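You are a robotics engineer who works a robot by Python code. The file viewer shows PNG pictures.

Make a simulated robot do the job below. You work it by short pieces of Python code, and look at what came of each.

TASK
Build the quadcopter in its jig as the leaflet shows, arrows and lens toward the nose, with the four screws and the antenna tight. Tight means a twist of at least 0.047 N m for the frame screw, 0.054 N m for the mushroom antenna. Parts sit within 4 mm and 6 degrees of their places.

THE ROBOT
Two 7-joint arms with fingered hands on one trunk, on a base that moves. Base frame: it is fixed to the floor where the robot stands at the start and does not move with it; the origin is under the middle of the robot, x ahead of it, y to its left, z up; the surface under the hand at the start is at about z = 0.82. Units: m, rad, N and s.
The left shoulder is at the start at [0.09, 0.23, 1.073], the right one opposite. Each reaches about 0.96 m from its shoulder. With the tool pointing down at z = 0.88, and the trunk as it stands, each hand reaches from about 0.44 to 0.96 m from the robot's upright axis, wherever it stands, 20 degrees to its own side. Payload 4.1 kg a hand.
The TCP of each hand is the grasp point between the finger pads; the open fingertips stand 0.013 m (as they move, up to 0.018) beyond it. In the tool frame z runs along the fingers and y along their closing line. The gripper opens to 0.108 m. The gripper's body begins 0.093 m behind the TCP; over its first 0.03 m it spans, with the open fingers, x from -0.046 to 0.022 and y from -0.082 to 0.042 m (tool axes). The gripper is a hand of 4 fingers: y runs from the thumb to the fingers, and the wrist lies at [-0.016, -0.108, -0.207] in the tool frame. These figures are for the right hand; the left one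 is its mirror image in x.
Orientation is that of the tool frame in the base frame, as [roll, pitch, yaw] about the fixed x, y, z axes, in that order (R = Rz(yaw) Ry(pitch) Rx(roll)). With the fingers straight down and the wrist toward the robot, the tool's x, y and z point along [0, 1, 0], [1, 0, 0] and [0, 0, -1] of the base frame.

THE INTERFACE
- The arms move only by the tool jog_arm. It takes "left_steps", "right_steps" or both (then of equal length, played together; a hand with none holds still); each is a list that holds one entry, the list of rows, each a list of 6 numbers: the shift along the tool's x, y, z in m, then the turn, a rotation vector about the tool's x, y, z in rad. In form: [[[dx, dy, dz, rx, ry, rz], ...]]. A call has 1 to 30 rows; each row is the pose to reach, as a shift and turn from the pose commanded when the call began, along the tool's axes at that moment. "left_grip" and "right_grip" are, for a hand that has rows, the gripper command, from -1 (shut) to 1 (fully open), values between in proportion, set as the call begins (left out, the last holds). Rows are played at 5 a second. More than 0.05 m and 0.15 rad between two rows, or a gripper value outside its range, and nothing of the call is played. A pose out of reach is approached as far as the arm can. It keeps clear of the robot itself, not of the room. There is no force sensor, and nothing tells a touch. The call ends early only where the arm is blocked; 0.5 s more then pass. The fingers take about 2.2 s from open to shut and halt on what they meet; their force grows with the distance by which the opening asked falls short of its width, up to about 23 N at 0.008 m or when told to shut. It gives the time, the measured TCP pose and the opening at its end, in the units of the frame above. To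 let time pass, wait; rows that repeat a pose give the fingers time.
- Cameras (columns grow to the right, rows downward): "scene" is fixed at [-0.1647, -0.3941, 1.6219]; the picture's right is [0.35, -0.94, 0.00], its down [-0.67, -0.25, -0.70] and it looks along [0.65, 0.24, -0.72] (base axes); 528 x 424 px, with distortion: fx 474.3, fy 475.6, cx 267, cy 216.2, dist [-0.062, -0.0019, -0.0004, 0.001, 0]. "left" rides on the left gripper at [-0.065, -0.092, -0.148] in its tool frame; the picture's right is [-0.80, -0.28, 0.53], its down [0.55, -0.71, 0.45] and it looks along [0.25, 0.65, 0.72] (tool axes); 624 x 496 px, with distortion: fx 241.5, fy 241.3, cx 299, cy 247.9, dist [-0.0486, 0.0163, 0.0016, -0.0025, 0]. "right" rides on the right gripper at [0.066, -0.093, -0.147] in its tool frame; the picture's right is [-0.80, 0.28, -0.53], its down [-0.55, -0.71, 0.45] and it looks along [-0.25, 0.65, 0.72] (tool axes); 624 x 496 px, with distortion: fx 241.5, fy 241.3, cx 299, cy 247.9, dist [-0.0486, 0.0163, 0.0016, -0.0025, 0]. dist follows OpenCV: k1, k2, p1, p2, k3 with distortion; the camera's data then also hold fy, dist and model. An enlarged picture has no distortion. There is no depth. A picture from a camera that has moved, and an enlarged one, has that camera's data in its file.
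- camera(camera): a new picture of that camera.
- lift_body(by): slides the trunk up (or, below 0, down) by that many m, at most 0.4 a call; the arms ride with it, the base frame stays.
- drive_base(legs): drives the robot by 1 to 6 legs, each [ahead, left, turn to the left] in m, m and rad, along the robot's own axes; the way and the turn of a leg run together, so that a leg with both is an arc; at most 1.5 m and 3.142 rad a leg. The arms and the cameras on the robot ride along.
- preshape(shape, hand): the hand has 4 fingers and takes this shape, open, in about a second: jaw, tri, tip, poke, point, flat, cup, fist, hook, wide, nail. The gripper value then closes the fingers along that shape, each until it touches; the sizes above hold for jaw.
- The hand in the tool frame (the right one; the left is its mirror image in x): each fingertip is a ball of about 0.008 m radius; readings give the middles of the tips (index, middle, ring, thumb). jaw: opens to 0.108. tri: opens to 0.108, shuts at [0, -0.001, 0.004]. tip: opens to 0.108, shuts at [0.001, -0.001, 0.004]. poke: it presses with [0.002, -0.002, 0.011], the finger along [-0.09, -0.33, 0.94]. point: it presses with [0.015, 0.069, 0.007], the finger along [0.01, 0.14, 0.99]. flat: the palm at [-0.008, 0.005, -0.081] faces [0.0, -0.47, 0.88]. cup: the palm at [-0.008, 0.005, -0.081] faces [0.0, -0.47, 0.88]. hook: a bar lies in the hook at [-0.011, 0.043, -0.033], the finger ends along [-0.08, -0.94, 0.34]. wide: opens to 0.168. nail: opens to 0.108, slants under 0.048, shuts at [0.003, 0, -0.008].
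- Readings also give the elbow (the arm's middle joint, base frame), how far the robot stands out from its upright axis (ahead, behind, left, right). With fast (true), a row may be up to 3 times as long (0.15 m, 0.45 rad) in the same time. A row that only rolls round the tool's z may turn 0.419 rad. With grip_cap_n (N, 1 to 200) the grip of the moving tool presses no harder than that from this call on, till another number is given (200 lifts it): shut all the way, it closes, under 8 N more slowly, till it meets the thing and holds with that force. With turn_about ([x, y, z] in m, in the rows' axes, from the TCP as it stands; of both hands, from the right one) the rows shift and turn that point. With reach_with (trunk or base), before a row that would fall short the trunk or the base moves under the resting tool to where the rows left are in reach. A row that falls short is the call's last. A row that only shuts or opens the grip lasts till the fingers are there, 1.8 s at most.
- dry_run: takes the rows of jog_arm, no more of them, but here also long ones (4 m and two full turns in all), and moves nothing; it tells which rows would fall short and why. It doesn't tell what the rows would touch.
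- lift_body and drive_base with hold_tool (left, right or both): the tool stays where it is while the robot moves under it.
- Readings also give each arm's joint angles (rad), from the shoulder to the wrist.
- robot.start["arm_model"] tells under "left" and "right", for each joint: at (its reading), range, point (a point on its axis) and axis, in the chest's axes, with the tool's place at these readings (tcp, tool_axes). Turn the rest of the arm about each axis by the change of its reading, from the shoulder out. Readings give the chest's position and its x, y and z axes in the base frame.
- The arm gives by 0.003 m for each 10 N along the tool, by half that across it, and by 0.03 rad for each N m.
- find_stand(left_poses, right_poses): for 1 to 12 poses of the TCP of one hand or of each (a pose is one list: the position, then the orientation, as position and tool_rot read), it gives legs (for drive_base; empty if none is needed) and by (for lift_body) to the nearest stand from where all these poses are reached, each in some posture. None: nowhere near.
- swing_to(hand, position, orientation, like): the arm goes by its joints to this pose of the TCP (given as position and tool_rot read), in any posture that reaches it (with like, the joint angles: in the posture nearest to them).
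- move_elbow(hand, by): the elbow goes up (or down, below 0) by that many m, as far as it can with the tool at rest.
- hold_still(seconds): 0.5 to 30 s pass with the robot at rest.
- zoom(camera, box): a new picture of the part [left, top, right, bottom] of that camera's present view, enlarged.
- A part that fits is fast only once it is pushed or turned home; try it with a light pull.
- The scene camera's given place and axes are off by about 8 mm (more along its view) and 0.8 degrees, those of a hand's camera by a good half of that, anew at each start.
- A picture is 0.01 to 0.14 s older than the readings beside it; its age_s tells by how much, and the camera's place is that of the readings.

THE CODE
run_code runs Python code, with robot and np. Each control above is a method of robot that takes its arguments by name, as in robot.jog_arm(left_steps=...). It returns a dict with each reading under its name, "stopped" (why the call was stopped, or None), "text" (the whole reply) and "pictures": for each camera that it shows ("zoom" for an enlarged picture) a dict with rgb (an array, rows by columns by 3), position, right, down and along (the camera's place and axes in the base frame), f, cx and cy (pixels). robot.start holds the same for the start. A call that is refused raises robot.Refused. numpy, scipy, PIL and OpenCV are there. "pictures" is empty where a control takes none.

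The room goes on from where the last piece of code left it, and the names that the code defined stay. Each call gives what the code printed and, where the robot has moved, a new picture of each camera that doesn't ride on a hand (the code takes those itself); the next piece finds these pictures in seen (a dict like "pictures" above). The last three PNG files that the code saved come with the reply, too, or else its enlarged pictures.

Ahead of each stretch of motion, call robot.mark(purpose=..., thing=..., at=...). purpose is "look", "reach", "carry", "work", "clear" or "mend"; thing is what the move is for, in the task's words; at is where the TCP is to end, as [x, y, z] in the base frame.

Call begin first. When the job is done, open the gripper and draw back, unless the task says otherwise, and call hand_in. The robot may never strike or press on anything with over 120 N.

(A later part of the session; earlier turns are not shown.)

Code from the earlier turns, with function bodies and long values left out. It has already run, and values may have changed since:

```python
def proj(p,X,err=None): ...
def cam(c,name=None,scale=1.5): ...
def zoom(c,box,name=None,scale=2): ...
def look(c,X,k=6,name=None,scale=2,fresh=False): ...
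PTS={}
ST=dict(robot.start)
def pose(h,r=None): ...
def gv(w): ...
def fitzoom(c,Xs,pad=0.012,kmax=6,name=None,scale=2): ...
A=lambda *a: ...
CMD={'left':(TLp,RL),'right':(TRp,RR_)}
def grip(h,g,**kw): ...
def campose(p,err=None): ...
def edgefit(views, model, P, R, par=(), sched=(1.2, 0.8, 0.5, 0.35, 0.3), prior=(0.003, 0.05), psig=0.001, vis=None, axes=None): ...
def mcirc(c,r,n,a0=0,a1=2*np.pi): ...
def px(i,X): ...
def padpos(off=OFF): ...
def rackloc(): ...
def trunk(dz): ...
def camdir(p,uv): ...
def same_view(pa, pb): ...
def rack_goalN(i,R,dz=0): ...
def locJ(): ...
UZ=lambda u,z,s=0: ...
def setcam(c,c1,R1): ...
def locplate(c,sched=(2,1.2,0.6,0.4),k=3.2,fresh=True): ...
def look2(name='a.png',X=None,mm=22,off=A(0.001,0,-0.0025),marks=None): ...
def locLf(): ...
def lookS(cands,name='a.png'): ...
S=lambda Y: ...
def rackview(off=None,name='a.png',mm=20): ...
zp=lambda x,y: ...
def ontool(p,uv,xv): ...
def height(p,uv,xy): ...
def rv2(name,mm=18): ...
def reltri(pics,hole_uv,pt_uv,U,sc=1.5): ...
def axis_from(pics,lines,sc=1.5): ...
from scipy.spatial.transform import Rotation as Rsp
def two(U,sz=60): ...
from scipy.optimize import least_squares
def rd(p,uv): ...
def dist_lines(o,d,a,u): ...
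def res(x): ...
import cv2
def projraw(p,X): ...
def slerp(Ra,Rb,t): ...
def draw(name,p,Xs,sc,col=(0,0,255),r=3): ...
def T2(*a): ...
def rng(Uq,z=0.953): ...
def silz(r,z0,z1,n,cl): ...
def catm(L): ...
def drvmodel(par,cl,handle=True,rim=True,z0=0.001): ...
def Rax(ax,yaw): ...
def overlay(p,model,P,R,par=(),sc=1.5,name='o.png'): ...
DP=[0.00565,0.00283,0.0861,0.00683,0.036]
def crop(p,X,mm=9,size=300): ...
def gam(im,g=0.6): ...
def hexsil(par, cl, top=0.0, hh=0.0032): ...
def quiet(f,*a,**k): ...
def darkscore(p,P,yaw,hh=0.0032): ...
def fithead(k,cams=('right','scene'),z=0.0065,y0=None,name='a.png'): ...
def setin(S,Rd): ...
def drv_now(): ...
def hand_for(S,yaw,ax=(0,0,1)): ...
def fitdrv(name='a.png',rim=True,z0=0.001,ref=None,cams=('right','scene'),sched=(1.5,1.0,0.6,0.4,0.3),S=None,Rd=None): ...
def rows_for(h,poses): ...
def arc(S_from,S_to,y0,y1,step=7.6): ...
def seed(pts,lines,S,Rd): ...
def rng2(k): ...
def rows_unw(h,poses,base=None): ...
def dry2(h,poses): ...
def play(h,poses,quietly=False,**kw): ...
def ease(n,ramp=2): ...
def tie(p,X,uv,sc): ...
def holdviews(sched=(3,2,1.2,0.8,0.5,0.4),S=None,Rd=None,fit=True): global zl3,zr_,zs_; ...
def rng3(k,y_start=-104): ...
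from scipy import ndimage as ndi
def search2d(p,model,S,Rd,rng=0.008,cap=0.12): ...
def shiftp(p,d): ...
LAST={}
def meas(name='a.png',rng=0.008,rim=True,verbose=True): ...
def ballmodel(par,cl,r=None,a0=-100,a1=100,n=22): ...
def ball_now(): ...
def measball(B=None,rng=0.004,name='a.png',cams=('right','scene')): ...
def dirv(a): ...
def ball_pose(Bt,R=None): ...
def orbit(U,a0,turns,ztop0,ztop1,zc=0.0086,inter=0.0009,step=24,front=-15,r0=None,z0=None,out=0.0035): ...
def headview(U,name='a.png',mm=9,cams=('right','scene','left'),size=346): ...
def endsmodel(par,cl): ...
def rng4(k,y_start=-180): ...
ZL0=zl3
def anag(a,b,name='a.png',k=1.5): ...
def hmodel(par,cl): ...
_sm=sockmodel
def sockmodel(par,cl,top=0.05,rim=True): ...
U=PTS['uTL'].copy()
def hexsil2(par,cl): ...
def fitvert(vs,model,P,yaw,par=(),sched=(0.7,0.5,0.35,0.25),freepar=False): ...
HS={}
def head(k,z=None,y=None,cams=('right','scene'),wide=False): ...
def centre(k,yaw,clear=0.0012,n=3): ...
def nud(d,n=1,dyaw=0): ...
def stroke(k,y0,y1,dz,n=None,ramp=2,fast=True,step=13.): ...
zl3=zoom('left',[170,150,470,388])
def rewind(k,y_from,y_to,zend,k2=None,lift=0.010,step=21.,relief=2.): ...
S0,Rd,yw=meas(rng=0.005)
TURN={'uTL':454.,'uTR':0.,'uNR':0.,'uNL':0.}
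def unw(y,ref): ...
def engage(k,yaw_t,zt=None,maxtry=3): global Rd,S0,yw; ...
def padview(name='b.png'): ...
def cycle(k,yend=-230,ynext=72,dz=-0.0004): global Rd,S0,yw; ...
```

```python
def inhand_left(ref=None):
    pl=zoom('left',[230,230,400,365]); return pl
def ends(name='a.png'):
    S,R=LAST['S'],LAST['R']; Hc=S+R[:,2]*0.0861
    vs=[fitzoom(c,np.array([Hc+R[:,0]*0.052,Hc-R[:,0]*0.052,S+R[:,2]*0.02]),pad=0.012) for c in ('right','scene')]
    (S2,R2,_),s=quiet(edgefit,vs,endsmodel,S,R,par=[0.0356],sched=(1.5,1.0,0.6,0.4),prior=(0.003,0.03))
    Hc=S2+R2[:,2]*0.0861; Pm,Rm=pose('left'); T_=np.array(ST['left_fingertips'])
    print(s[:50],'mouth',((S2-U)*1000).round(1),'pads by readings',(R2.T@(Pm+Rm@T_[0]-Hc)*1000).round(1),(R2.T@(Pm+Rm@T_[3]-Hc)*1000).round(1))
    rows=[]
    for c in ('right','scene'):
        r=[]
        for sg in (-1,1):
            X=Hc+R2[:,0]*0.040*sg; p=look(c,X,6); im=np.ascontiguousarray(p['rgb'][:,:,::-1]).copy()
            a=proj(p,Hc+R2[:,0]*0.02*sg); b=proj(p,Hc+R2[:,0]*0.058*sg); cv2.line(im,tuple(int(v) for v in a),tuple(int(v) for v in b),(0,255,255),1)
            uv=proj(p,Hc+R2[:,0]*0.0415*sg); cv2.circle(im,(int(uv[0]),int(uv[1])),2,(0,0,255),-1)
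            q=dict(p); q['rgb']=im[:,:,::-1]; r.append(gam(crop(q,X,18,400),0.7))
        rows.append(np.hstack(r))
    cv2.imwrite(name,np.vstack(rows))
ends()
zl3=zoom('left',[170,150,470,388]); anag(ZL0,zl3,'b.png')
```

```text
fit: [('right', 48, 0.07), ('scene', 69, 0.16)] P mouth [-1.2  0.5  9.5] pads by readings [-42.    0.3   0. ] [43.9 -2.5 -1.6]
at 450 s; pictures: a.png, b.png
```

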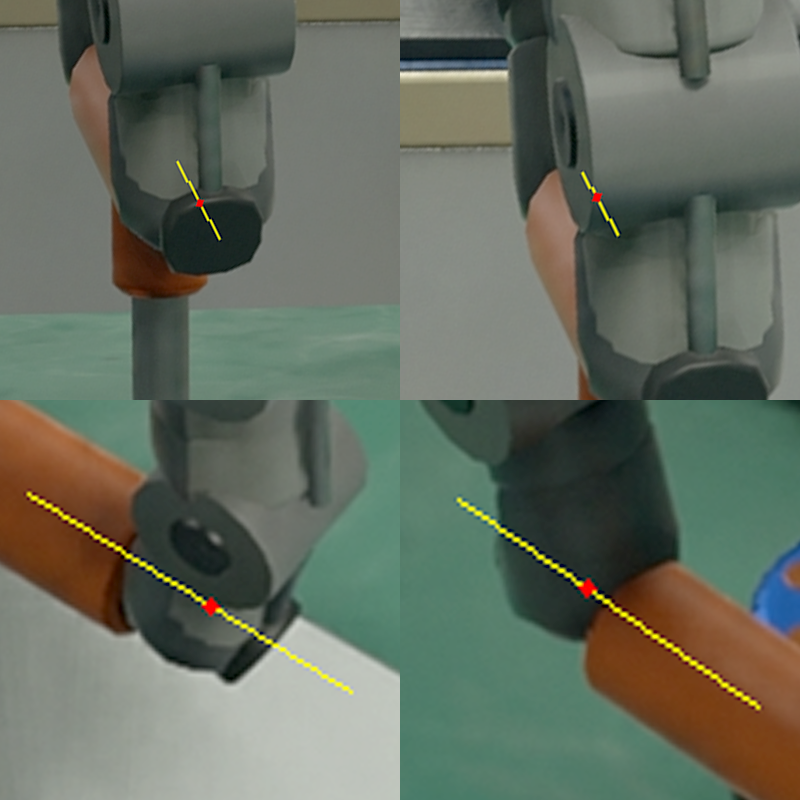

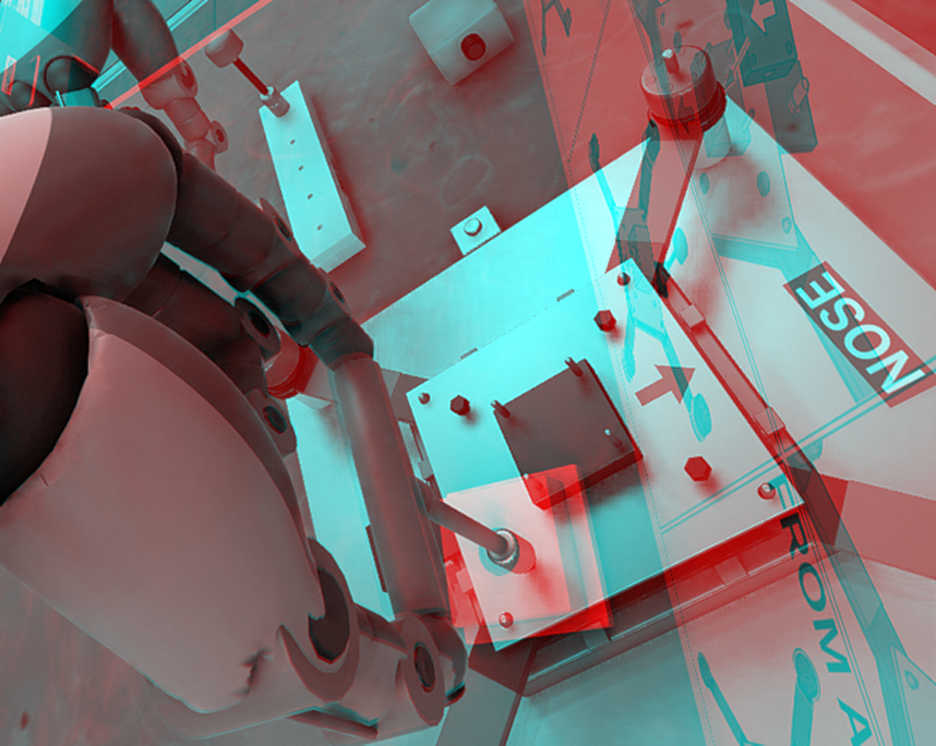

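```python
def engage(k,yaw_t,zt=0.0007,maxtry=3,tol=0.00095):
    global S0,Rd,yw
    H=PTS[k]+A(*HS[k]['xy'],HS[k]['z'])
    for i in range(maxtry+1):
        d=H-S0; e=np.hypot(d[0],d[1]); setin(S0,Rd); dy=yaw_t-unw(yw,yaw_t)
        if e<tol and abs(dy)<4: break
        if i==maxtry: print('not centred'); return False
        d[2]=min(0,d[2]+0.0018); nud(d,2,dyaw=dy); S0,Rd,yw=meas(rng=0.003,name=None)
    P,R=CMD['left'][0].copy(),CMD['left'][1].copy(); dz=PTS[k][2]+zt-S0[2]; d[2]=0; ps=[]; n=max(3,int(np.ceil(-dz/0.0019)))
    for i in range(1,n+1):
        u=min(1,i/1.3); Q=Rsp.from_euler('z',dy*u,degrees=True).as_matrix(); ps.append((S0+d*u+A(0,0,dz*(i/n)**1.2)+Q@(P-S0),Q@R))
    play('left',ps); St=S0+d+A(0,0,dz); S0,Rd,yw=meas(rng=0.005)
    ok=(S0[2]-PTS[k][2]<max(zt+0.0012,HS[k]['z']-0.004)) and np.hypot(*(S0-H)[:2])<0.0009 and min(LAST['score'][:2])>0.65
    print('engaged' if ok else 'NOT engaged')
    if ok: setin(S0,Rd)
    return ok
if engage('uTL',74): cycle('uTL',dz=0)
```

```text
t 450.5 err [0.9 0.8 0.1] [-0.1  0.1 -0.1] w 0.0714 q [ 1.7   1.04 -2.01  1.67 -0.51  0.61  1.91] [[0.0005, 0.0419, 0.005], [0.0092, -0.0044, -0.056], [0.0272, -0.0072, -0.065], [0.0036, -0.043, 0.0028]]
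score 0.99 0.96 0.84 gap 0.6 | mouth-hole [-0.92 -1.31  7.28] tilt [-0.6 -0.7] yaw 73.5 (pred 74.0) | in hand mouth [ 3.   0.7 89.9] x [ 0.04  -0.999 -0.02 ]
 t 451.8 err [ 1.8 -0.2  1.4] [ 0.1  0.  -0.1] w 0.0704 q [ 1.7   1.04 -2.02  1.66 -0.52  0.6   1.91] [[-0.0012, 0.0422, 0.0052], [0.0093, -0.0023, -0.0634], [0.0272, -0.0052, -0.0704], [0.0035, -0.0423, 0.0034]]
score 0.97 0.92 0.84 gap 0.4 | mouth-hole [-1.   -1.24  0.27] tilt [-0.6 -0.3] yaw 73.5 (pred 74.0) | in hand mouth [ 2.   0.2 91.8] x [ 0.048 -0.999 -0.011]
engaged
 t 456.4 err [1.6 0.6 1.8] [0.1 0.3 0.2] w 0.0677 q [ 1.99  0.96 -2.14  1.91 -1.95  0.44 -1.95] [[-0.0004, 0.0413, 0.0046], [0.0088, -0.0044, -0.0516], [0.0261, -0.0068, -0.0604], [0.0035, -0.0423, 0.0034]]
score 0.97 0.93 0.85 gap 0.9 | mouth-hole [-0.92 -1.2   1.02] tilt [-0.7  0.2] yaw 134.0 (pred 130.0) | in hand mouth [ 1.1 -0.4 91.4] x [-0.027 -1.     0.   ]
CHECK end of stroke
at 456 s; pictures: scene, a.png, b.png
```

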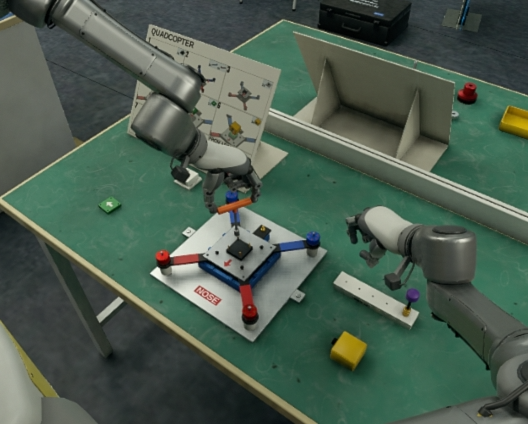

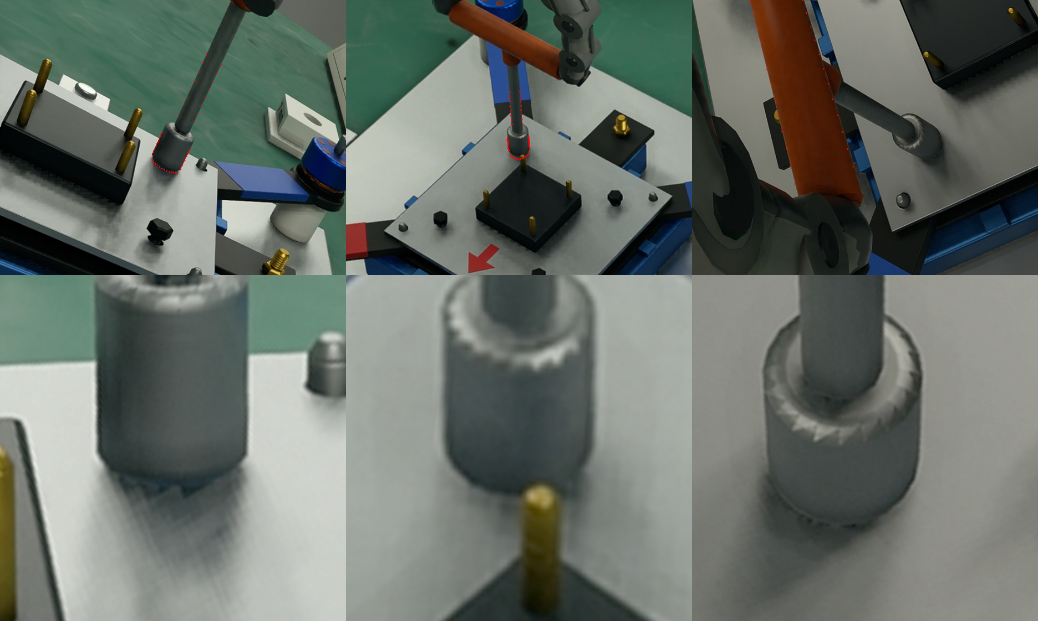

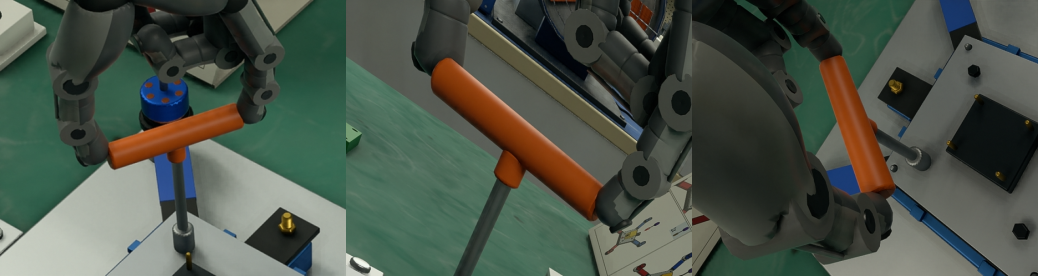

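```python
ends()
zl3=zoom('left',[230,230,400,365],'zl.png',scale=1.5)
zl3=zoom('left',[170,150,470,388]); anag(ZL0,zl3,'b.png')
print(ST['chest position'],pose('right')[0],pose('left')[0],CMD['left'][0])
```

```text
fit: [('right', 69, 0.08), ('scene', 61, 0.19)] P mouth [-1.4 -1.5  0.7] pads by readings [-41.6   2.1   1.2] [41.5 -8.   2.1]
[-0.1428, 0.0072, 1.1881] [ 0.4618 -0.3389  0.9029] [ 0.4464 -0.0855  0.9572] [ 0.4448 -0.0861  0.9554]
at 456 s; pictures: a.png, zl.png, b.png
```

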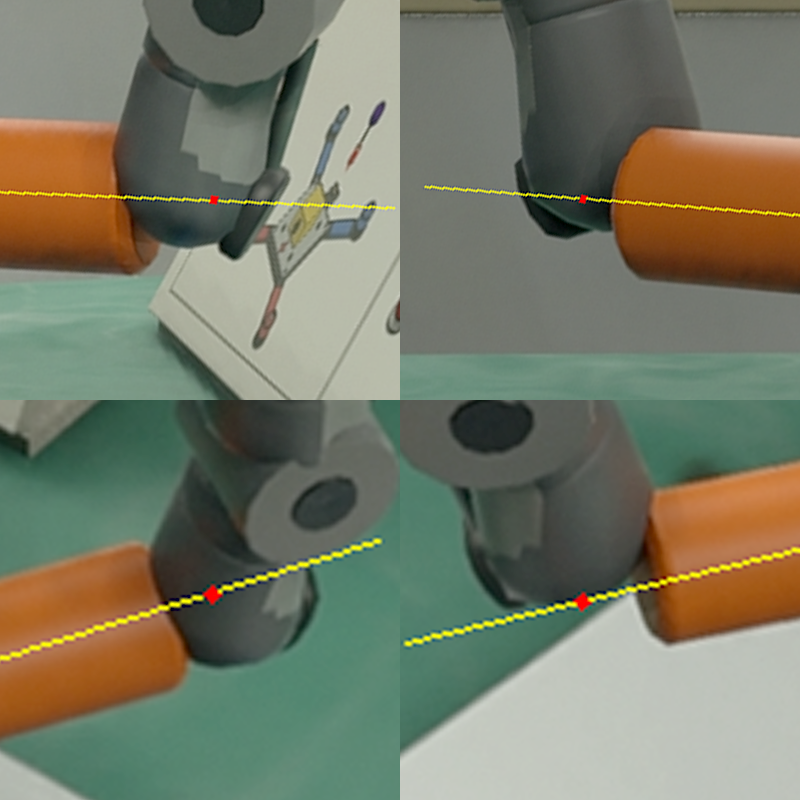

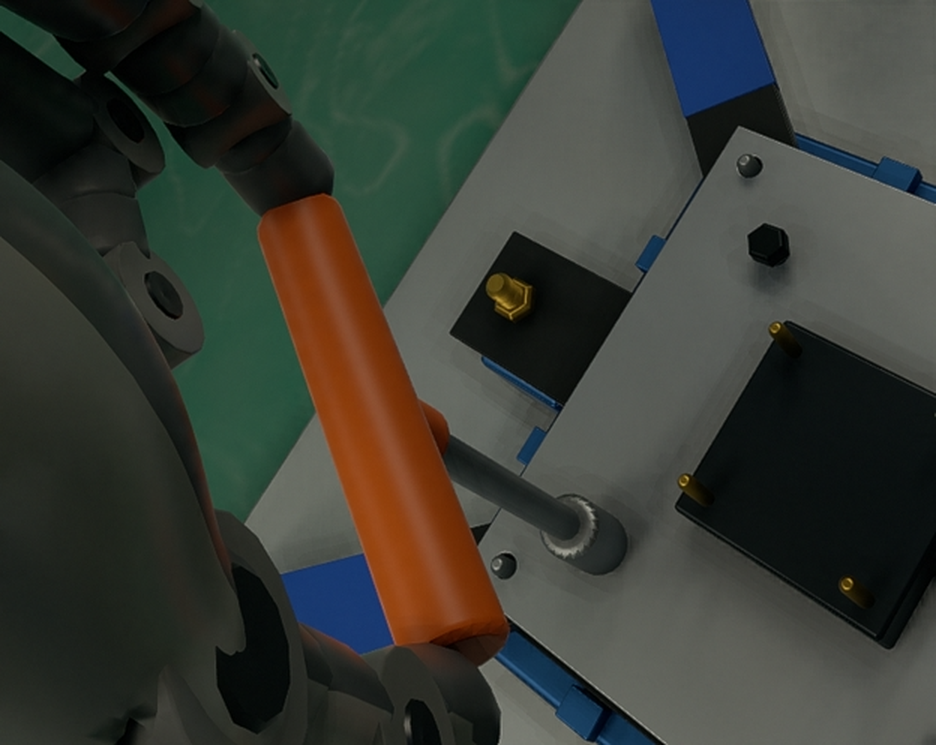

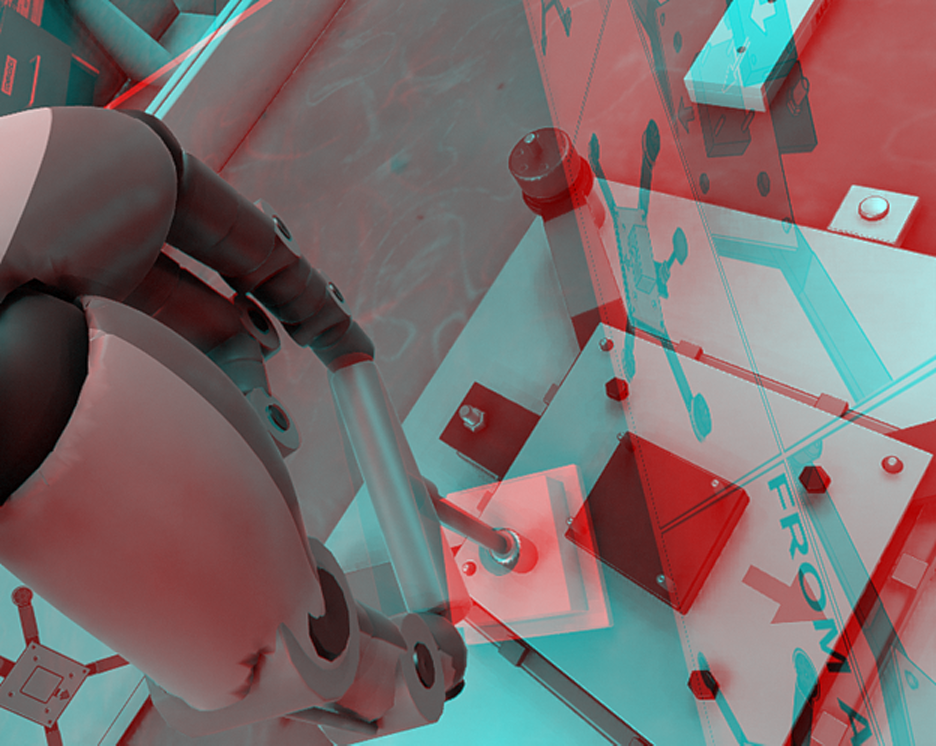

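```python
CP=A(-0.065,-0.092,-0.148)
_c=np.array([[-0.80,-0.28,0.53],[0.55,-0.71,0.45],[0.25,0.65,0.72]]); u_,s_,v_=np.linalg.svd(_c); CAX=u_@v_
# nominal mount from the readings
pl_=cam('left'); Pm,Rm=pose('left'); CP=Rm.T@(np.array(pl_['position'])-Pm); CAX=np.array([Rm.T@np.array(pl_[k]) for k in ('right','down','along')]); print(CP,CAX.round(3))
def toolview(p):
    # zoomed pictures may have their own axes: carry them into the tool frame by the plain picture's pose
    return p
def tv(p,Pm,Rm):
    return dict(rgb=p['rgb'],f=p['f'],cx=p['cx'],cy=p['cy'],position=Rm.T@(np.array(p['position'])-Pm),right=Rm.T@np.array(p['right']),down=Rm.T@np.array(p['down']),along=Rm.T@np.array(p['along']))
def pr_(v,X):
    d=np.atleast_2d(X)-v['position']; z=d@v['along']; return np.c_[v['cx']+v['f']*(d@v['right'])/z,v['cy']+v['f']*(d@v['down'])/z]
def efit(v,model,P,R,sched=(3,2,1.2,0.7,0.4),prior=(4,3),sign=None):
    L=ndi.gaussian_filter(np.log(v['rgb'].astype(np.float32)+12),(1.0,1.0,0)); P0,R0=P.copy(),R.copy(); x=np.zeros(6); piv=A(0,0,0.0861)
    def ps(x):
        Rn=Rsp.from_rotvec(np.radians(x[3:])).as_matrix()@R0; return P0+R0@piv+x[:3]/1000-Rn@piv,Rn
    for sw in sched:
        P,R=ps(x); M,T=model((),R.T@(v['position']-P)); X=M@R.T+P; uv=pr_(v,X); t=pr_(v,X+T@R.T*1e-4)-uv; t/=np.linalg.norm(t,axis=1)[:,None]; n=np.c_[-t[:,1],t[:,0]]
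        k=v['f']/0.2/1000; s=np.arange(-2*sw*k,2*sw*k+0.01,0.25); q=(uv[:,None]+s[None,:,None]*n[:,None]).astype(np.float32)
        prof=cv2.remap(L,q[...,0],q[...,1],cv2.INTER_LINEAR,borderMode=cv2.BORDER_REPLICATE); g=np.linalg.norm(np.gradient(prof,axis=1),axis=2)*np.exp(-(s/(sw*k))**2/2); i=g.argmax(1); ok=g.max(1)>0.012; e=uv+s[i][:,None]*n
        def res(x):
            P,R=ps(x); return np.r_[(((pr_(v,M@R.T+P)-e)*n).sum(1)/k)[ok],x[:3]/prior[0]*0.15,x[3:]/prior[1]*0.15]
        r=least_squares(res,x,loss='cauchy',f_scale=max(0.08,sw/5)); x=r.x
    P,R=ps(x); return P,R,np.median(np.abs(r.fun[:-6]))
def leftmodel(par,cl):
    H,r=DP[2],DP[3]; o=[hmodel((),cl)]+silz(DP[1],0.022,0.058,10,cl)
    a=np.arctan2(cl[1],cl[0]); o.append(mcirc(A(0,0,0.0135),DP[0]-0.0001,8,a+np.pi+0.7,a+np.pi+1.5)); o.append(mcirc(A(0,0,0.0135),DP[0]-0.0001,8,a+np.pi-1.5,a+np.pi-0.7))
    a0=np.arctan2(cl[2]-H,cl[1]); a=a0+np.linspace(-1.0,1.0,8); rr=r-0.0003
    o.append((np.c_[np.full(8,-0.0353),rr*np.cos(a),H+rr*np.sin(a)],np.c_[np.zeros(8),-np.sin(a),np.cos(a)]))
    return catm(o)
def drawv(v,model,P,R,sc=1.5):
    im=np.ascontiguousarray(cv2.resize(v['rgb'][:,:,::-1],None,fx=sc,fy=sc,interpolation=cv2.INTER_CUBIC)); M,T=model((),R.T@(v['position']-P))
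    for uv in (pr_(v,M@R.T+P)+0.5)*sc-0.5: cv2.circle(im,(int(round(uv[0])),int(round(uv[1]))),1,(0,255,255),-1)
    return im
vnow=tv(zl3,Pm,Rm); v0=dict(vnow); v0['rgb']=ZL0['rgb']
Ri=np.array([[0.047,-0.999,-0.01],[0,0,0],[0,0,-1.]]); Ri[0]/=np.linalg.norm(Ri[0]); Ri[2]-=Ri[0]*(Ri[0]@Ri[2]); Ri[2]/=np.linalg.norm(Ri[2]); Ri[1]=np.cross(Ri[2],Ri[0]); Ri=Ri.T
Pi=A(0.0015,0,0.002)-Ri[:,2]*0.0861
REF=efit(v0,leftmodel,Pi,Ri); NOW=efit(vnow,leftmodel,REF[0],REF[1])
def rep(F):
    Hc=F[0]+F[1][:,2]*0.0861; return 'H',(Hc*1000).round(2),'x',F[1][:,0].round(3),'z',F[1][:,2].round(3),round(F[2],3)
print(rep(REF)); print(rep(NOW))
cv2.imwrite('a.png',np.hstack([drawv(v0,leftmodel,*REF[:2],sc=2)[400:900,380:800],drawv(vnow,leftmodel,*NOW[:2],sc=2)[400:900,380:800]]))
```

```text
[-0.0658 -0.0918 -0.1464] [[-0.798 -0.283  0.533]
 [ 0.549 -0.707  0.447]
 [ 0.25   0.649  0.719]]
('H', array([ 8.19,  7.49, 13.55]), 'x', array([ 0.006, -0.997, -0.071]), 'z', array([ 0.043,  0.071, -0.997]), np.float64(0.064))
('H', array([5.77, 4.34, 5.39]), 'x', array([-0.148, -0.963, -0.226]), 'z', array([ 0.161,  0.202, -0.966]), np.float64(0.033))
at 456 s; pictures: a.png
```

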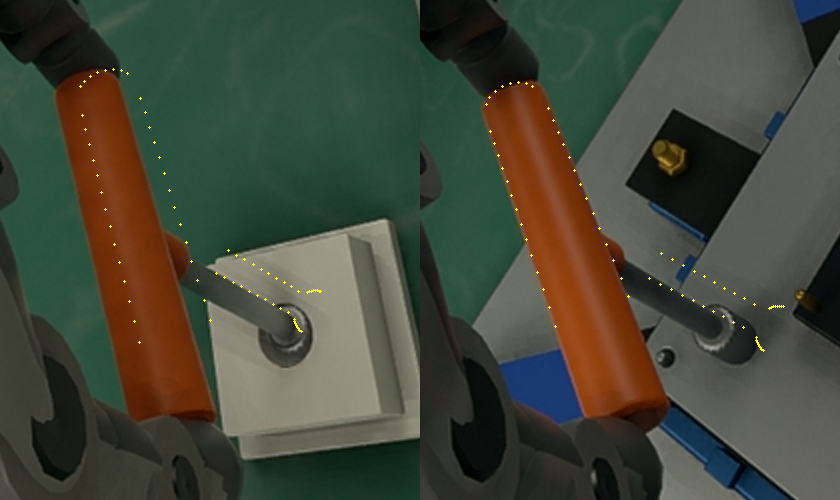

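```python
c_,Rc_=campose(zl3); print(Rc_.round(3),np.round(zl3['right'],3),np.round(zl3['along'],3))
def tv(p):
    Pm,Rm=pose('left'); c,Rc=campose(p)
    if abs(Rc[:,2]@np.array(p['along']))<abs(Rc[2]@np.array(p['along'])): Rc=Rc.T
    return dict(rgb=p['rgb'],f=p['f'],cx=p['cx'],cy=p['cy'],position=Rm.T@(c-Pm),right=Rm.T@Rc[:,0],down=Rm.T@Rc[:,1],along=Rm.T@Rc[:,2])
vnow=tv(zl3); print(vnow['position']); v0=dict(vnow); v0['rgb']=ZL0['rgb']; TV0=dict(vnow)
REF=efit(v0,leftmodel,Pi,Ri,sched=(2,1.2,0.7,0.4),prior=(3,2)); NOW=efit(vnow,leftmodel,REF[0]+A(-0.001,0,0.004),Rsp.from_euler('z',-4,degrees=True).as_matrix()@REF[1],sched=(2,1.2,0.7,0.4),prior=(3,2))
print(rep(REF)); print(rep(NOW))
cv2.imwrite('a.png',np.hstack([drawv(v0,leftmodel,*REF[:2],sc=2)[400:900,380:800],drawv(vnow,leftmodel,*NOW[:2],sc=2)[400:900,380:800]]))
```

```text
[[-0.791 -0.08   0.606]
 [-0.344  0.877 -0.334]
 [-0.505 -0.473 -0.722]] [-0.787 -0.345 -0.512] [ 0.612 -0.33  -0.719]
[-0.0679 -0.088  -0.1438]
('H', array([ 2.31, -0.44,  1.74]), 'x', array([ 0.039, -0.999, -0.018]), 'z', array([-0.004,  0.018, -1.   ]), np.float64(0.08))
('H', array([1.66, 1.27, 7.61]), 'x', array([-0.051, -0.998, -0.034]), 'z', array([-0.014,  0.035, -0.999]), np.float64(0.059))
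at 456 s; pictures: a.png
```

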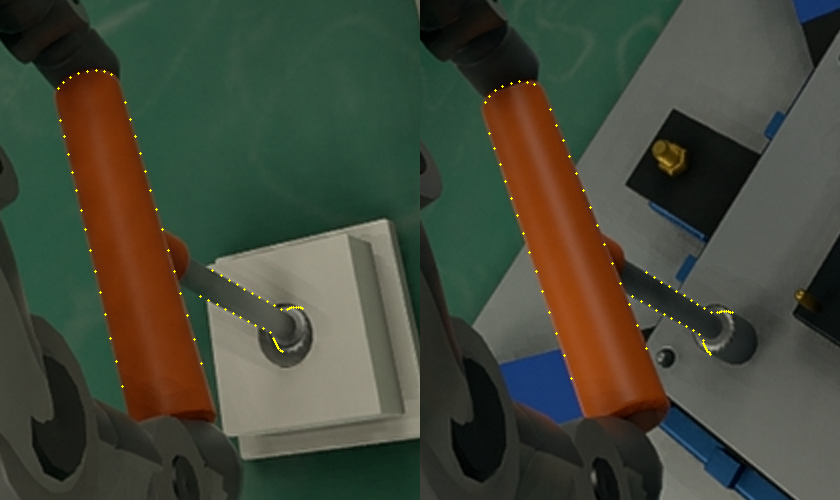

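```python
DRVS=dict(S=LAST['S'].copy(),R=LAST['R'].copy())
grip('left',gv(0.094))
def standing(name='a.png',S=None,R=None,sched=(2.5,1.5,1.0,0.6,0.4),verbose=True):
    S=DRVS['S'] if S is None else S; R=DRVS['R'] if R is None else R
    cam('right'); quiet(locplate,'right'); Hc=S+R[:,2]*0.0861
    vs=[fitzoom(c,np.array([Hc+R[:,0]*0.04,Hc-R[:,0]*0.04,S]),pad=0.012) for c in ('right','scene')]
    m=lambda par,cl: catm([endsmodel((0.0356,),cl),_sm((),cl,top=0,rim=False)])
    (S2,R2,_),s=quiet(edgefit,vs,m,S,R,sched=sched,prior=(0.003,0.06))
    yw=np.degrees(np.arctan2(R2[1,0],R2[0,0]))
    if verbose: print(s[:50],'| mouth',((S2-U)*1000).round(1),'tilt',np.degrees(R2[:2,2]).round(1),'yaw %.1f'%yw)
    DRVS.update(S=S2,R=R2,yaw=yw,txt=s)
    if name: cv2.imwrite(name,np.hstack([cv2.resize(overlay(v,m,S2,R2,sc=1,name=None),(519,413)) for v in vs]))
    return S2,R2,yw
S0,Rd,yw=standing()
```

```text
left t 457.7 [ 0.4465 -0.0864  0.9564] yaw -47.01 z [-0.0197 -0.0301 -0.9994] w 0.0924 q [ 1.99  0.96 -2.14  1.91 -1.95  0.44 -1.95] el [0.3525, 0.2556, 1.3889]
[[0.0004, 0.0548, 0.0034], [0.0098, -0.0042, -0.051], [0.0273, -0.0086, -0.0605], [0.0062, -0.0536, 0.0027]]
 fit: [('right', 94, 0.05), ('scene', 87, 0.18)] P | mouth [-1.1 -1.4  0.6] tilt [0.3 1.1] yaw 134.4
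at 458 s; pictures: scene, a.png
```

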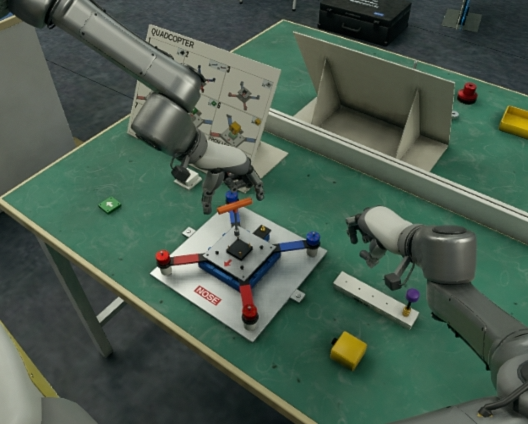

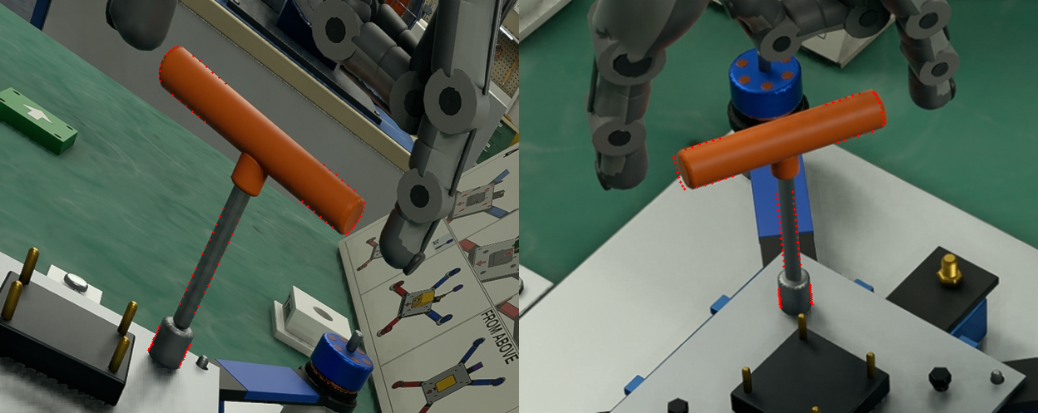

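```python
HREF=A(0.0023,-0.0004,0.0027); RREF=REF[1].copy()
FLIP=np.diag([-1.,-1,1]); PAR=0
def inhand_fit(Hg=None,Rg=None,name=None,sched=(2.5,1.5,1.0,0.6,0.4)):
    p=zoom('left',[170,150,470,388]); v=dict(TV0); v['rgb']=p['rgb']
    Hg=HREF if Hg is None else Hg; Rg=RREF if Rg is None else Rg; best=None
    for dx in (0,-0.003,0.003):
        F=efit(v,leftmodel,Hg+A(dx,0,0)-Rg[:,2]*0.0861,Rg,sched=sched,prior=(3,2))
        M,T=leftmodel((),F[1].T@(v['position']-F[0])); uv=pr_(v,M@F[1].T+F[0])
        G=np.linalg.norm(np.dstack(np.gradient(ndi.gaussian_filter(np.log(v['rgb'].astype(np.float32)+12),(1,1,0)),axis=(0,1))),axis=2)
        sc=np.mean(np.tanh(ndi.map_coordinates(G,[uv[:,1],uv[:,0]],order=1)/0.08))
        if best is None or sc>best[0]: best=(sc,F)
        if sc>0.85: break
    sc,F=best; Hc=F[0]+F[1][:,2]*0.0861; rv=np.degrees(Rsp.from_matrix(F[1]@RREF.T).as_rotvec())
    print('in hand dH',((Hc-HREF)*1000).round(1),'drot',rv.round(1),'score %.2f'%sc)
    im=drawv(v,leftmodel,F[0],F[1],sc=2)[380:960,330:850]
    if name: cv2.imwrite(name,im)
    return Hc,F[1],sc,im
OFFC=A(-0.001,0,-0.003)   # CMD minus vision
def grip_pose(S,Rd):
    R=Rd@RREF.T; return S+Rd[:,2]*0.0861-R@HREF+OFFC,R
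def windback(turns_deg=180,lead=0,lg=None,step=24.):
    # hand goes round the standing driver to its other grip
    global PAR
    S,Rd=DRVS['S'],DRVS['R']; P0,R0=CMD['left'][0].copy(),CMD['left'][1].copy()
    Rn=Rd@FLIP; P1,R1=grip_pose(S,Rn)
    Qh=Rsp.from_euler('z',180,degrees=True).as_matrix(); Hc=S+Rd[:,2]*0.0861+OFFC
    Rb=Qh.T@R1; Pb=Hc+Qh.T@(P1-Hc); ps=[(P0,R0)]*lead; n=int(np.ceil(180/step))+2
    for t in ease(n,2):
        Q=Rsp.from_euler('z',180*t,degrees=True).as_matrix(); ps.append((Hc+Q@(P0+(Pb-P0)*t-Hc),Q@slerp(R0,Rb,t)))
    r=play('left',ps,fast=True,**({} if lg is None else {'left_grip':lg})); DRVS['R']=Rn; PAR^=1
windback()
S0,Rd,yw=standing()
Hc,Rf,sc,im=inhand_fit(name='b.png')
```

```text
t 460.2 err [1.3 0.6 0.2] [-0.  -0.3 -0.4] w 0.0925 q [ 1.71  0.56 -1.94  1.09 -0.87  1.77  0.27] [[0.0004, 0.0548, 0.0034], [0.0098, -0.0042, -0.0514], [0.0273, -0.0086, -0.0605], [0.0062, -0.0536, 0.0027]]
 fit: [('right', 94, 0.04), ('scene', 84, 0.16)] P | mouth [-1.  -1.2  0.7] tilt [-0.2  0.2] yaw -46.3
in hand dH [-1.4 -3.8 -3.3] drot [-2.8 -0.2  1.3] score 0.93
at 460 s; pictures: scene, a.png, b.png
```

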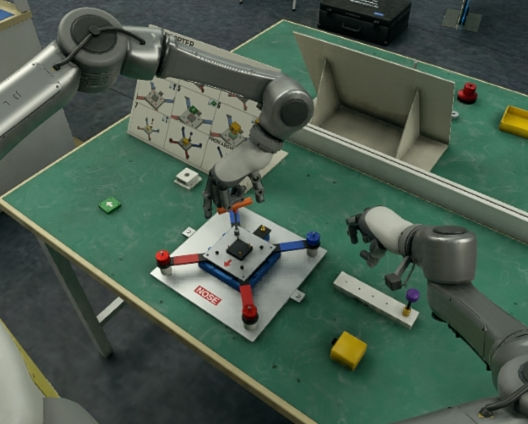

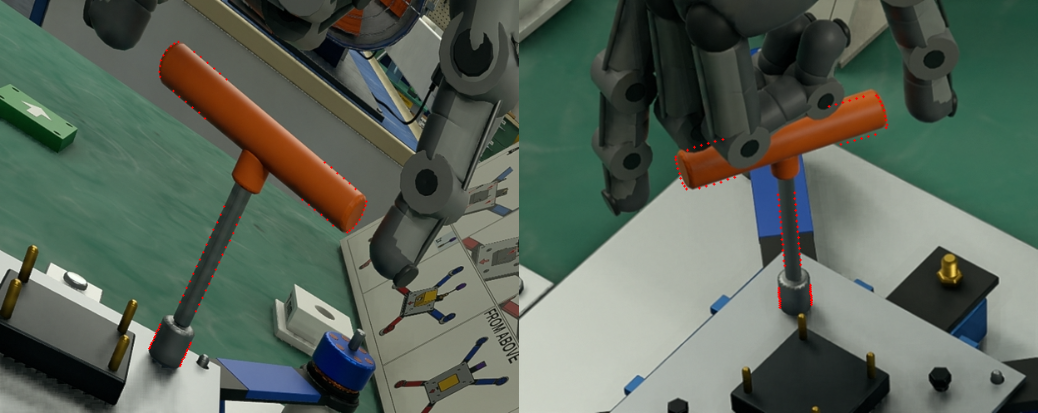

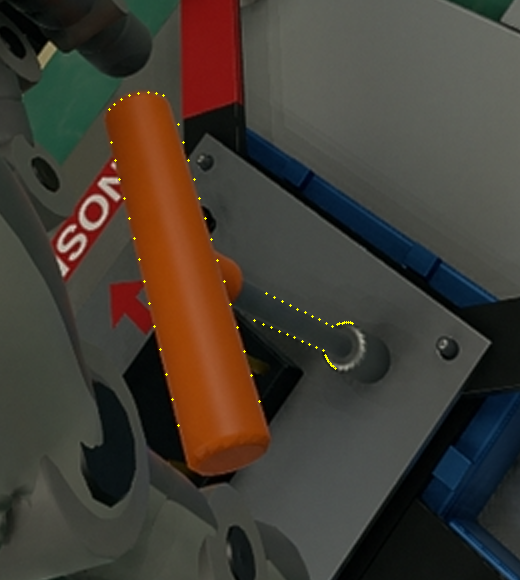

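```python
def inhand_world():
    Pm,Rm=pose('left'); S,Rd=DRVS['S'],DRVS['R']; Hc=Rm.T@(S+Rd[:,2]*0.0861-Pm); Rr=Rm.T@Rd
    print('by readings dH',((Hc-HREF)*1000).round(1),'drot',np.degrees(Rsp.from_matrix(Rr@RREF.T).as_rotvec()).round(1)); return Hc,Rr
inhand_world()
LAST['S'],LAST['R']=DRVS['S'],DRVS['R']
def ends(name='a.png',off=0.0415):
    S2,R2=DRVS['S'],DRVS['R']
    Hc=S2+R2[:,2]*0.0861; Pm,Rm=pose('left'); T_=np.array(ST['left_fingertips'])
    print('pads by readings',(R2.T@(Pm+Rm@T_[0]-Hc)*1000).round(1),(R2.T@(Pm+Rm@T_[3]-Hc)*1000).round(1))
    rows=[]
    for c in ('right','scene'):
        r=[]
        for sg in (-1,1):
            X=Hc+R2[:,0]*(off-0.004)*sg; p=look(c,X,6); im=np.ascontiguousarray(p['rgb'][:,:,::-1]).copy()
            a=proj(p,Hc+R2[:,0]*0.02*sg); b=proj(p,Hc+R2[:,0]*0.066*sg); cv2.line(im,tuple(int(v) for v in a),tuple(int(v) for v in b),(0,255,255),1)
            uv=proj(p,Hc+R2[:,0]*off*sg); cv2.circle(im,(int(uv[0]),int(uv[1])),2,(0,0,255),-1)
            q=dict(p); q['rgb']=im[:,:,::-1]; r.append(gam(crop(q,X,20,400),0.7))
        rows.append(np.hstack(r))
    cv2.imwrite(name,np.vstack(rows))
ends(off=0.054)
```

```text
by readings dH [ 2.  -0.5 -2.9] drot [-0.2 -0.7  1.1]
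pads by readings [-55.9   0.6  -2.9] [52.7  1.2 -3.6]
at 460 s; pictures: a.png
```

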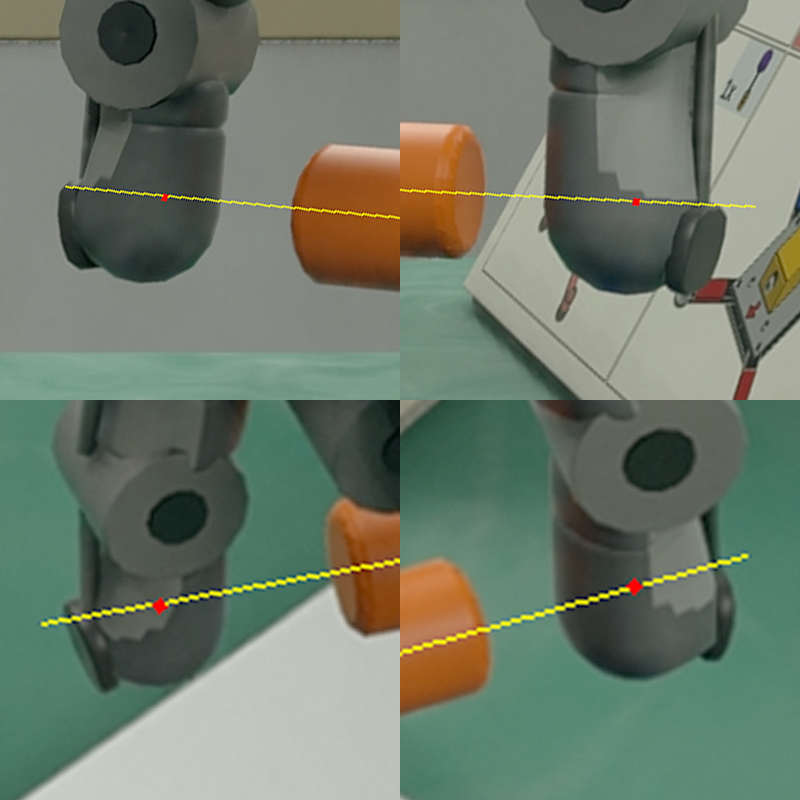

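```python
GZ=0.0019; GCL=gv(0.0675); GOP=gv(0.092)
def align(verbose=True):
    Pm,Rm=pose('left'); S,Rd=DRVS['S'],DRVS['R']; Hr=Rm.T@(S+Rd[:,2]*0.0861-Pm)+A(0,0,GZ); Rr=Rm.T@Rd
    (Hm,Rf,sc,im),_=quiet(inhand_fit,Hr,Rr); rayv=Hm-TV0['position']; Hm=Hm+rayv*(Hr[2]-Hm[2])/rayv[2]
    if sc<0.75 or np.linalg.norm(Hm-Hr)>0.005: print('left fit poor',sc); Hm=Hr
    dH=(Hr+Hm)/2-HREF+A(0,0,0.0007); rv=Rsp.from_matrix(Rr@RREF.T).as_rotvec()
    if verbose: print('align dH',(dH*1000).round(1),'(read',((Hr-HREF)*1000).round(1),'cam',((Hm-HREF)*1000).round(1),') drot',np.degrees(rv).round(1))
    return dH,rv
def pinch_turn(k,deg,step=15.,lead=3,corr=True,dz=0.):
    dH,rv=align(); P0,R0=CMD['left'][0].copy(),CMD['left'][1].copy()
    if np.abs(dH).max()>0.005 or np.abs(rv).max()>0.09: print('too far off'); return False
    dH=np.where(np.abs(dH)>0.0008,dH,0)*corr; rz=rv[2]*(abs(rv[2])>0.015)*corr
    P1=P0+R0@dH; R1=R0@Rsp.from_rotvec([0,0,rz]).as_matrix()
    ps=[(P0+(P1-P0)*min(1,(i+1)/1.5),slerp(R0,R1,min(1,(i+1)/1.5))) for i in range(lead)]
    # the axis: upright through the handle's middle, as the hand now holds it
    Hc=P1+R1@(HREF+A(-0.0005,0,0)); lean=DRVS['R'][:,2]*0.0861; lean[2]=0; n=int(np.ceil(deg/step))+2
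    for t in ease(n,2):
        Q=Rsp.from_euler('z',-deg*t,degrees=True).as_matrix(); ps.append((Hc-lean*min(1,3*t)+A(0,0,dz*t)+Q@(P1-Hc),Q@R1))
    play('left',ps,fast=True,left_grip=GCL)
    y0=DRVS['yaw']; Q=Rsp.from_euler('z',-deg,degrees=True).as_matrix(); DRVS['R']=Q@Rax((0,0,1),y0)
    S,R,y=standing(); did=unw(y0-y,deg); TURN[k]+=did; print('turned %.1f of %.1f, total %.0f'%(did,deg,TURN[k]))
    return did
TURN['uTL']=1049.
robot.mark(purpose='work',thing='tail-left screw',at=[float(v) for v in CMD['left'][0]])
pinch_turn('uTL',117)
ends('b.png')
```

```text
align dH [ 0.9 -1.5 -0.3] (read [ 2.  -0.5 -1. ] cam [-0.3 -2.6 -1. ] ) drot [-0.2 -0.7  1.1]
 t 463.9 err [ 1.  -0.2  0.6] [-0.1  0.1 -0.3] w 0.0677 q [ 1.93  0.69 -1.95  1.79 -1.82  1.32 -0.95] [[-0.0005, 0.0397, 0.0044], [0.0097, -0.0042, -0.0564], [0.0268, -0.0073, -0.0646], [0.0041, -0.0402, 0.0039]]
 fit: [('right', 87, 0.05), ('scene', 68, 0.15)] P | mouth [-1.  -1.1  0.7] tilt [ 0.6 -0.9] yaw -159.8
turned 113.5 of 117.0, total 1162
pads by readings [-41.    2.6  -3.6] [38.8 -3.8 -4.3]
at 464 s; pictures: scene, a.png, b.png
```

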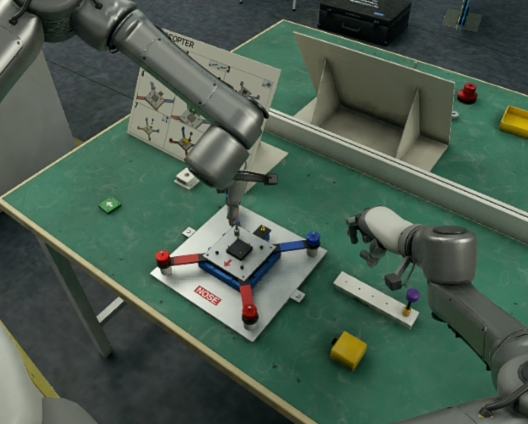

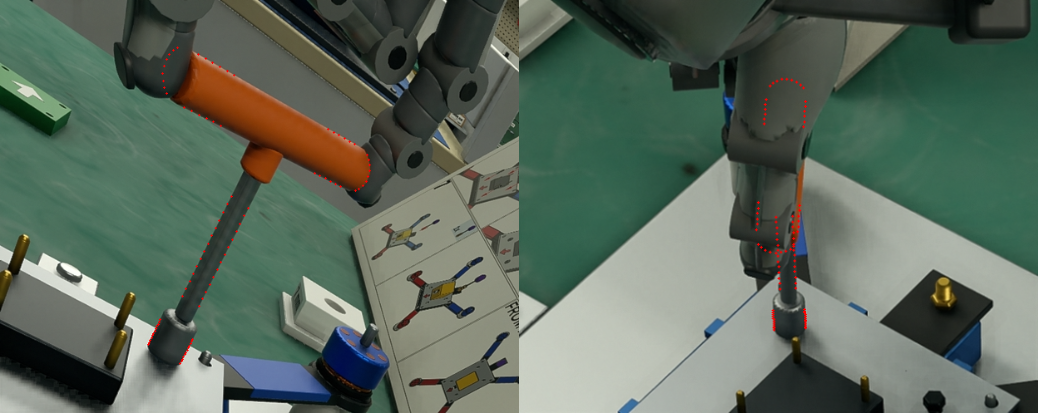

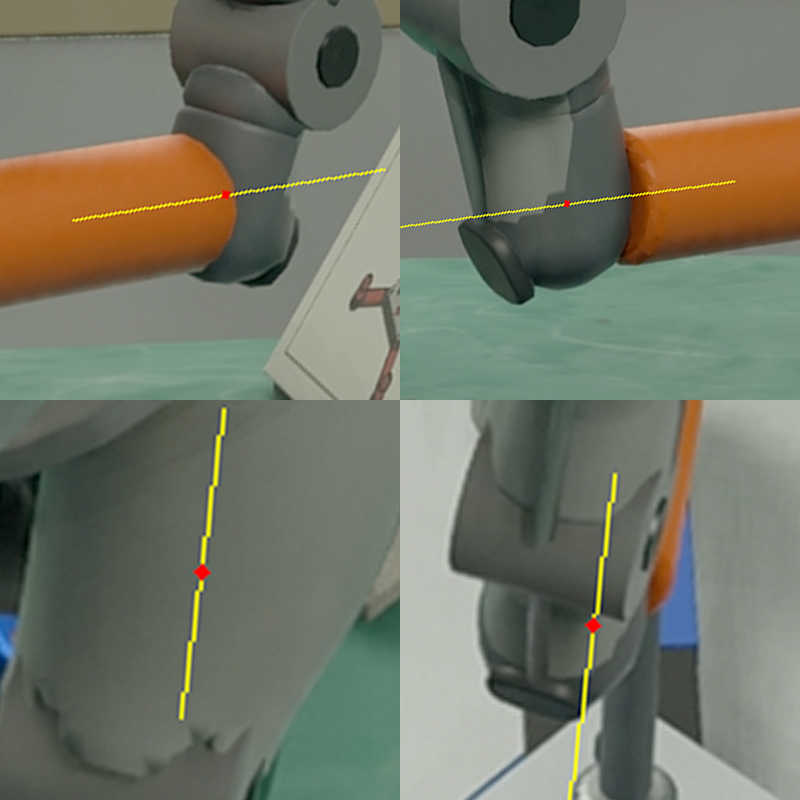

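```python
Hc,Rf,sc,im=inhand_fit(name='b.png'); inhand_world()
zl3=zoom('left',[230,230,400,365],'zl.png',scale=1.5)
```

```text
in hand dH [-0.6  1.4  1.2] drot [-1.1  1.1 -2.5] score 1.00
by readings dH [-1.1 -0.9 -2.5] drot [-0.2 -0.1 -3.5]
at 464 s; pictures: b.png, zl.png
```

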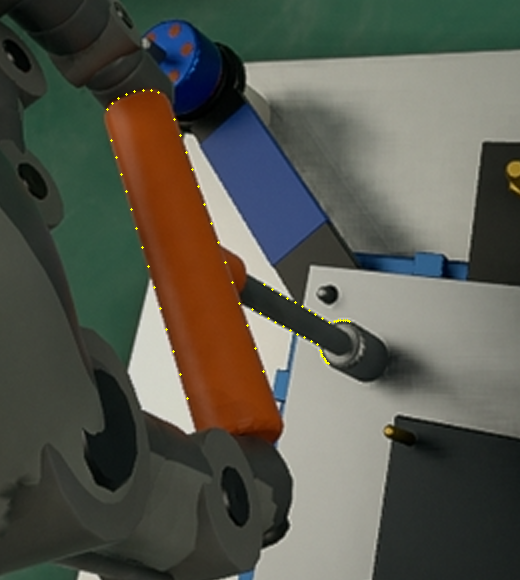

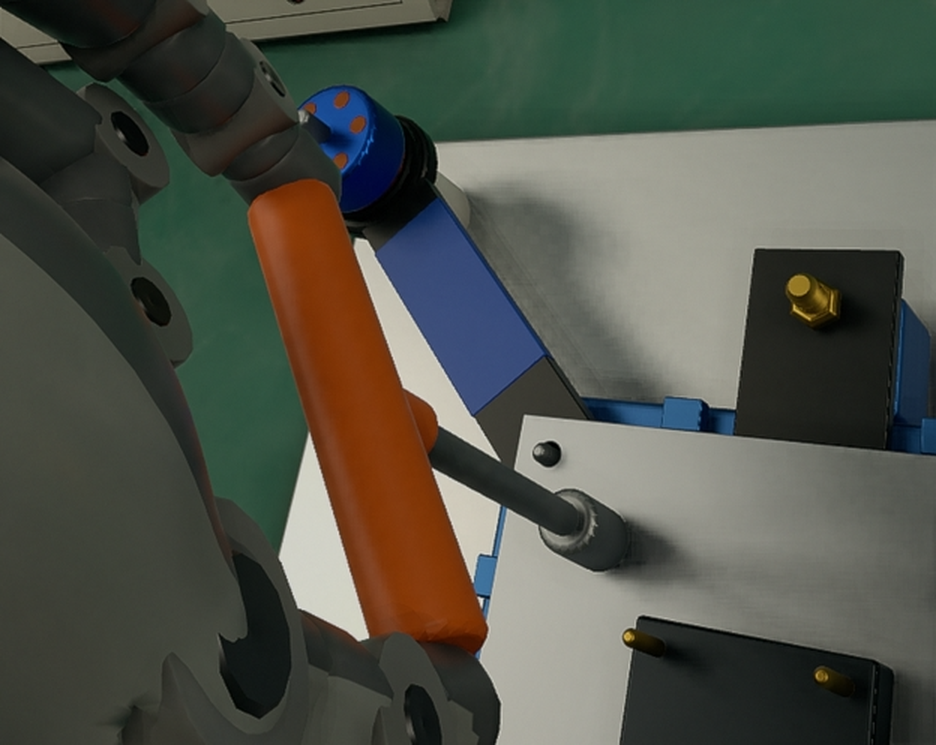

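```python
Rd=Rax(DRVS['R'][:,2],-160.6); setin(DRVS['S'],Rd)
HS['uTL']['z']=0.0062-0.0007*(TURN['uTL']-753)/360
rewind('uTL',-160.6,21,HS['uTL']['z']+0.0062,step=24.,lift=0.009)
S0,Rd,yw=meas(rng=0.005); zp=HS['uTL']['z']; hv=head('uTL',y=(21-30)%60); print('predicted',zp)
hv2=np.vstack([hv,head('uTR',y=48),head('uNR',y=14)])
cv2.imwrite('b.png',hv2)
```

```text
t 467.0 err [0.3 1.5 0.4] [-0.1 -0.5 -0.3] w 0.0678 q [ 1.62  0.81 -1.87  1.26 -0.55  1.36  1.14] [[-0.0005, 0.0397, 0.0044], [0.0097, -0.0042, -0.0564], [0.0268, -0.0073, -0.0646], [0.0041, -0.0402, 0.0039]]
score 0.95 0.86 0.84 gap 0.6 | mouth-hole [-1.02 -3.95 12.07] tilt [-0.7  1.6] yaw 21.0 (pred 21.0) | in hand mouth [ 5.6  0.3 85.5] x [-0.011 -1.    -0.015]
uTL head [-0.93 -1.08  5.58] corner 53.0 e 0.059
predicted 0.005403766732826668
uTR head [-0.51 -0.4   7.78] corner 47.0 e 0.039
uNR head [-0.17 -0.2   7.54] corner 14.4 e 0.049
at 467 s; pictures: scene, a.png, b.png
```

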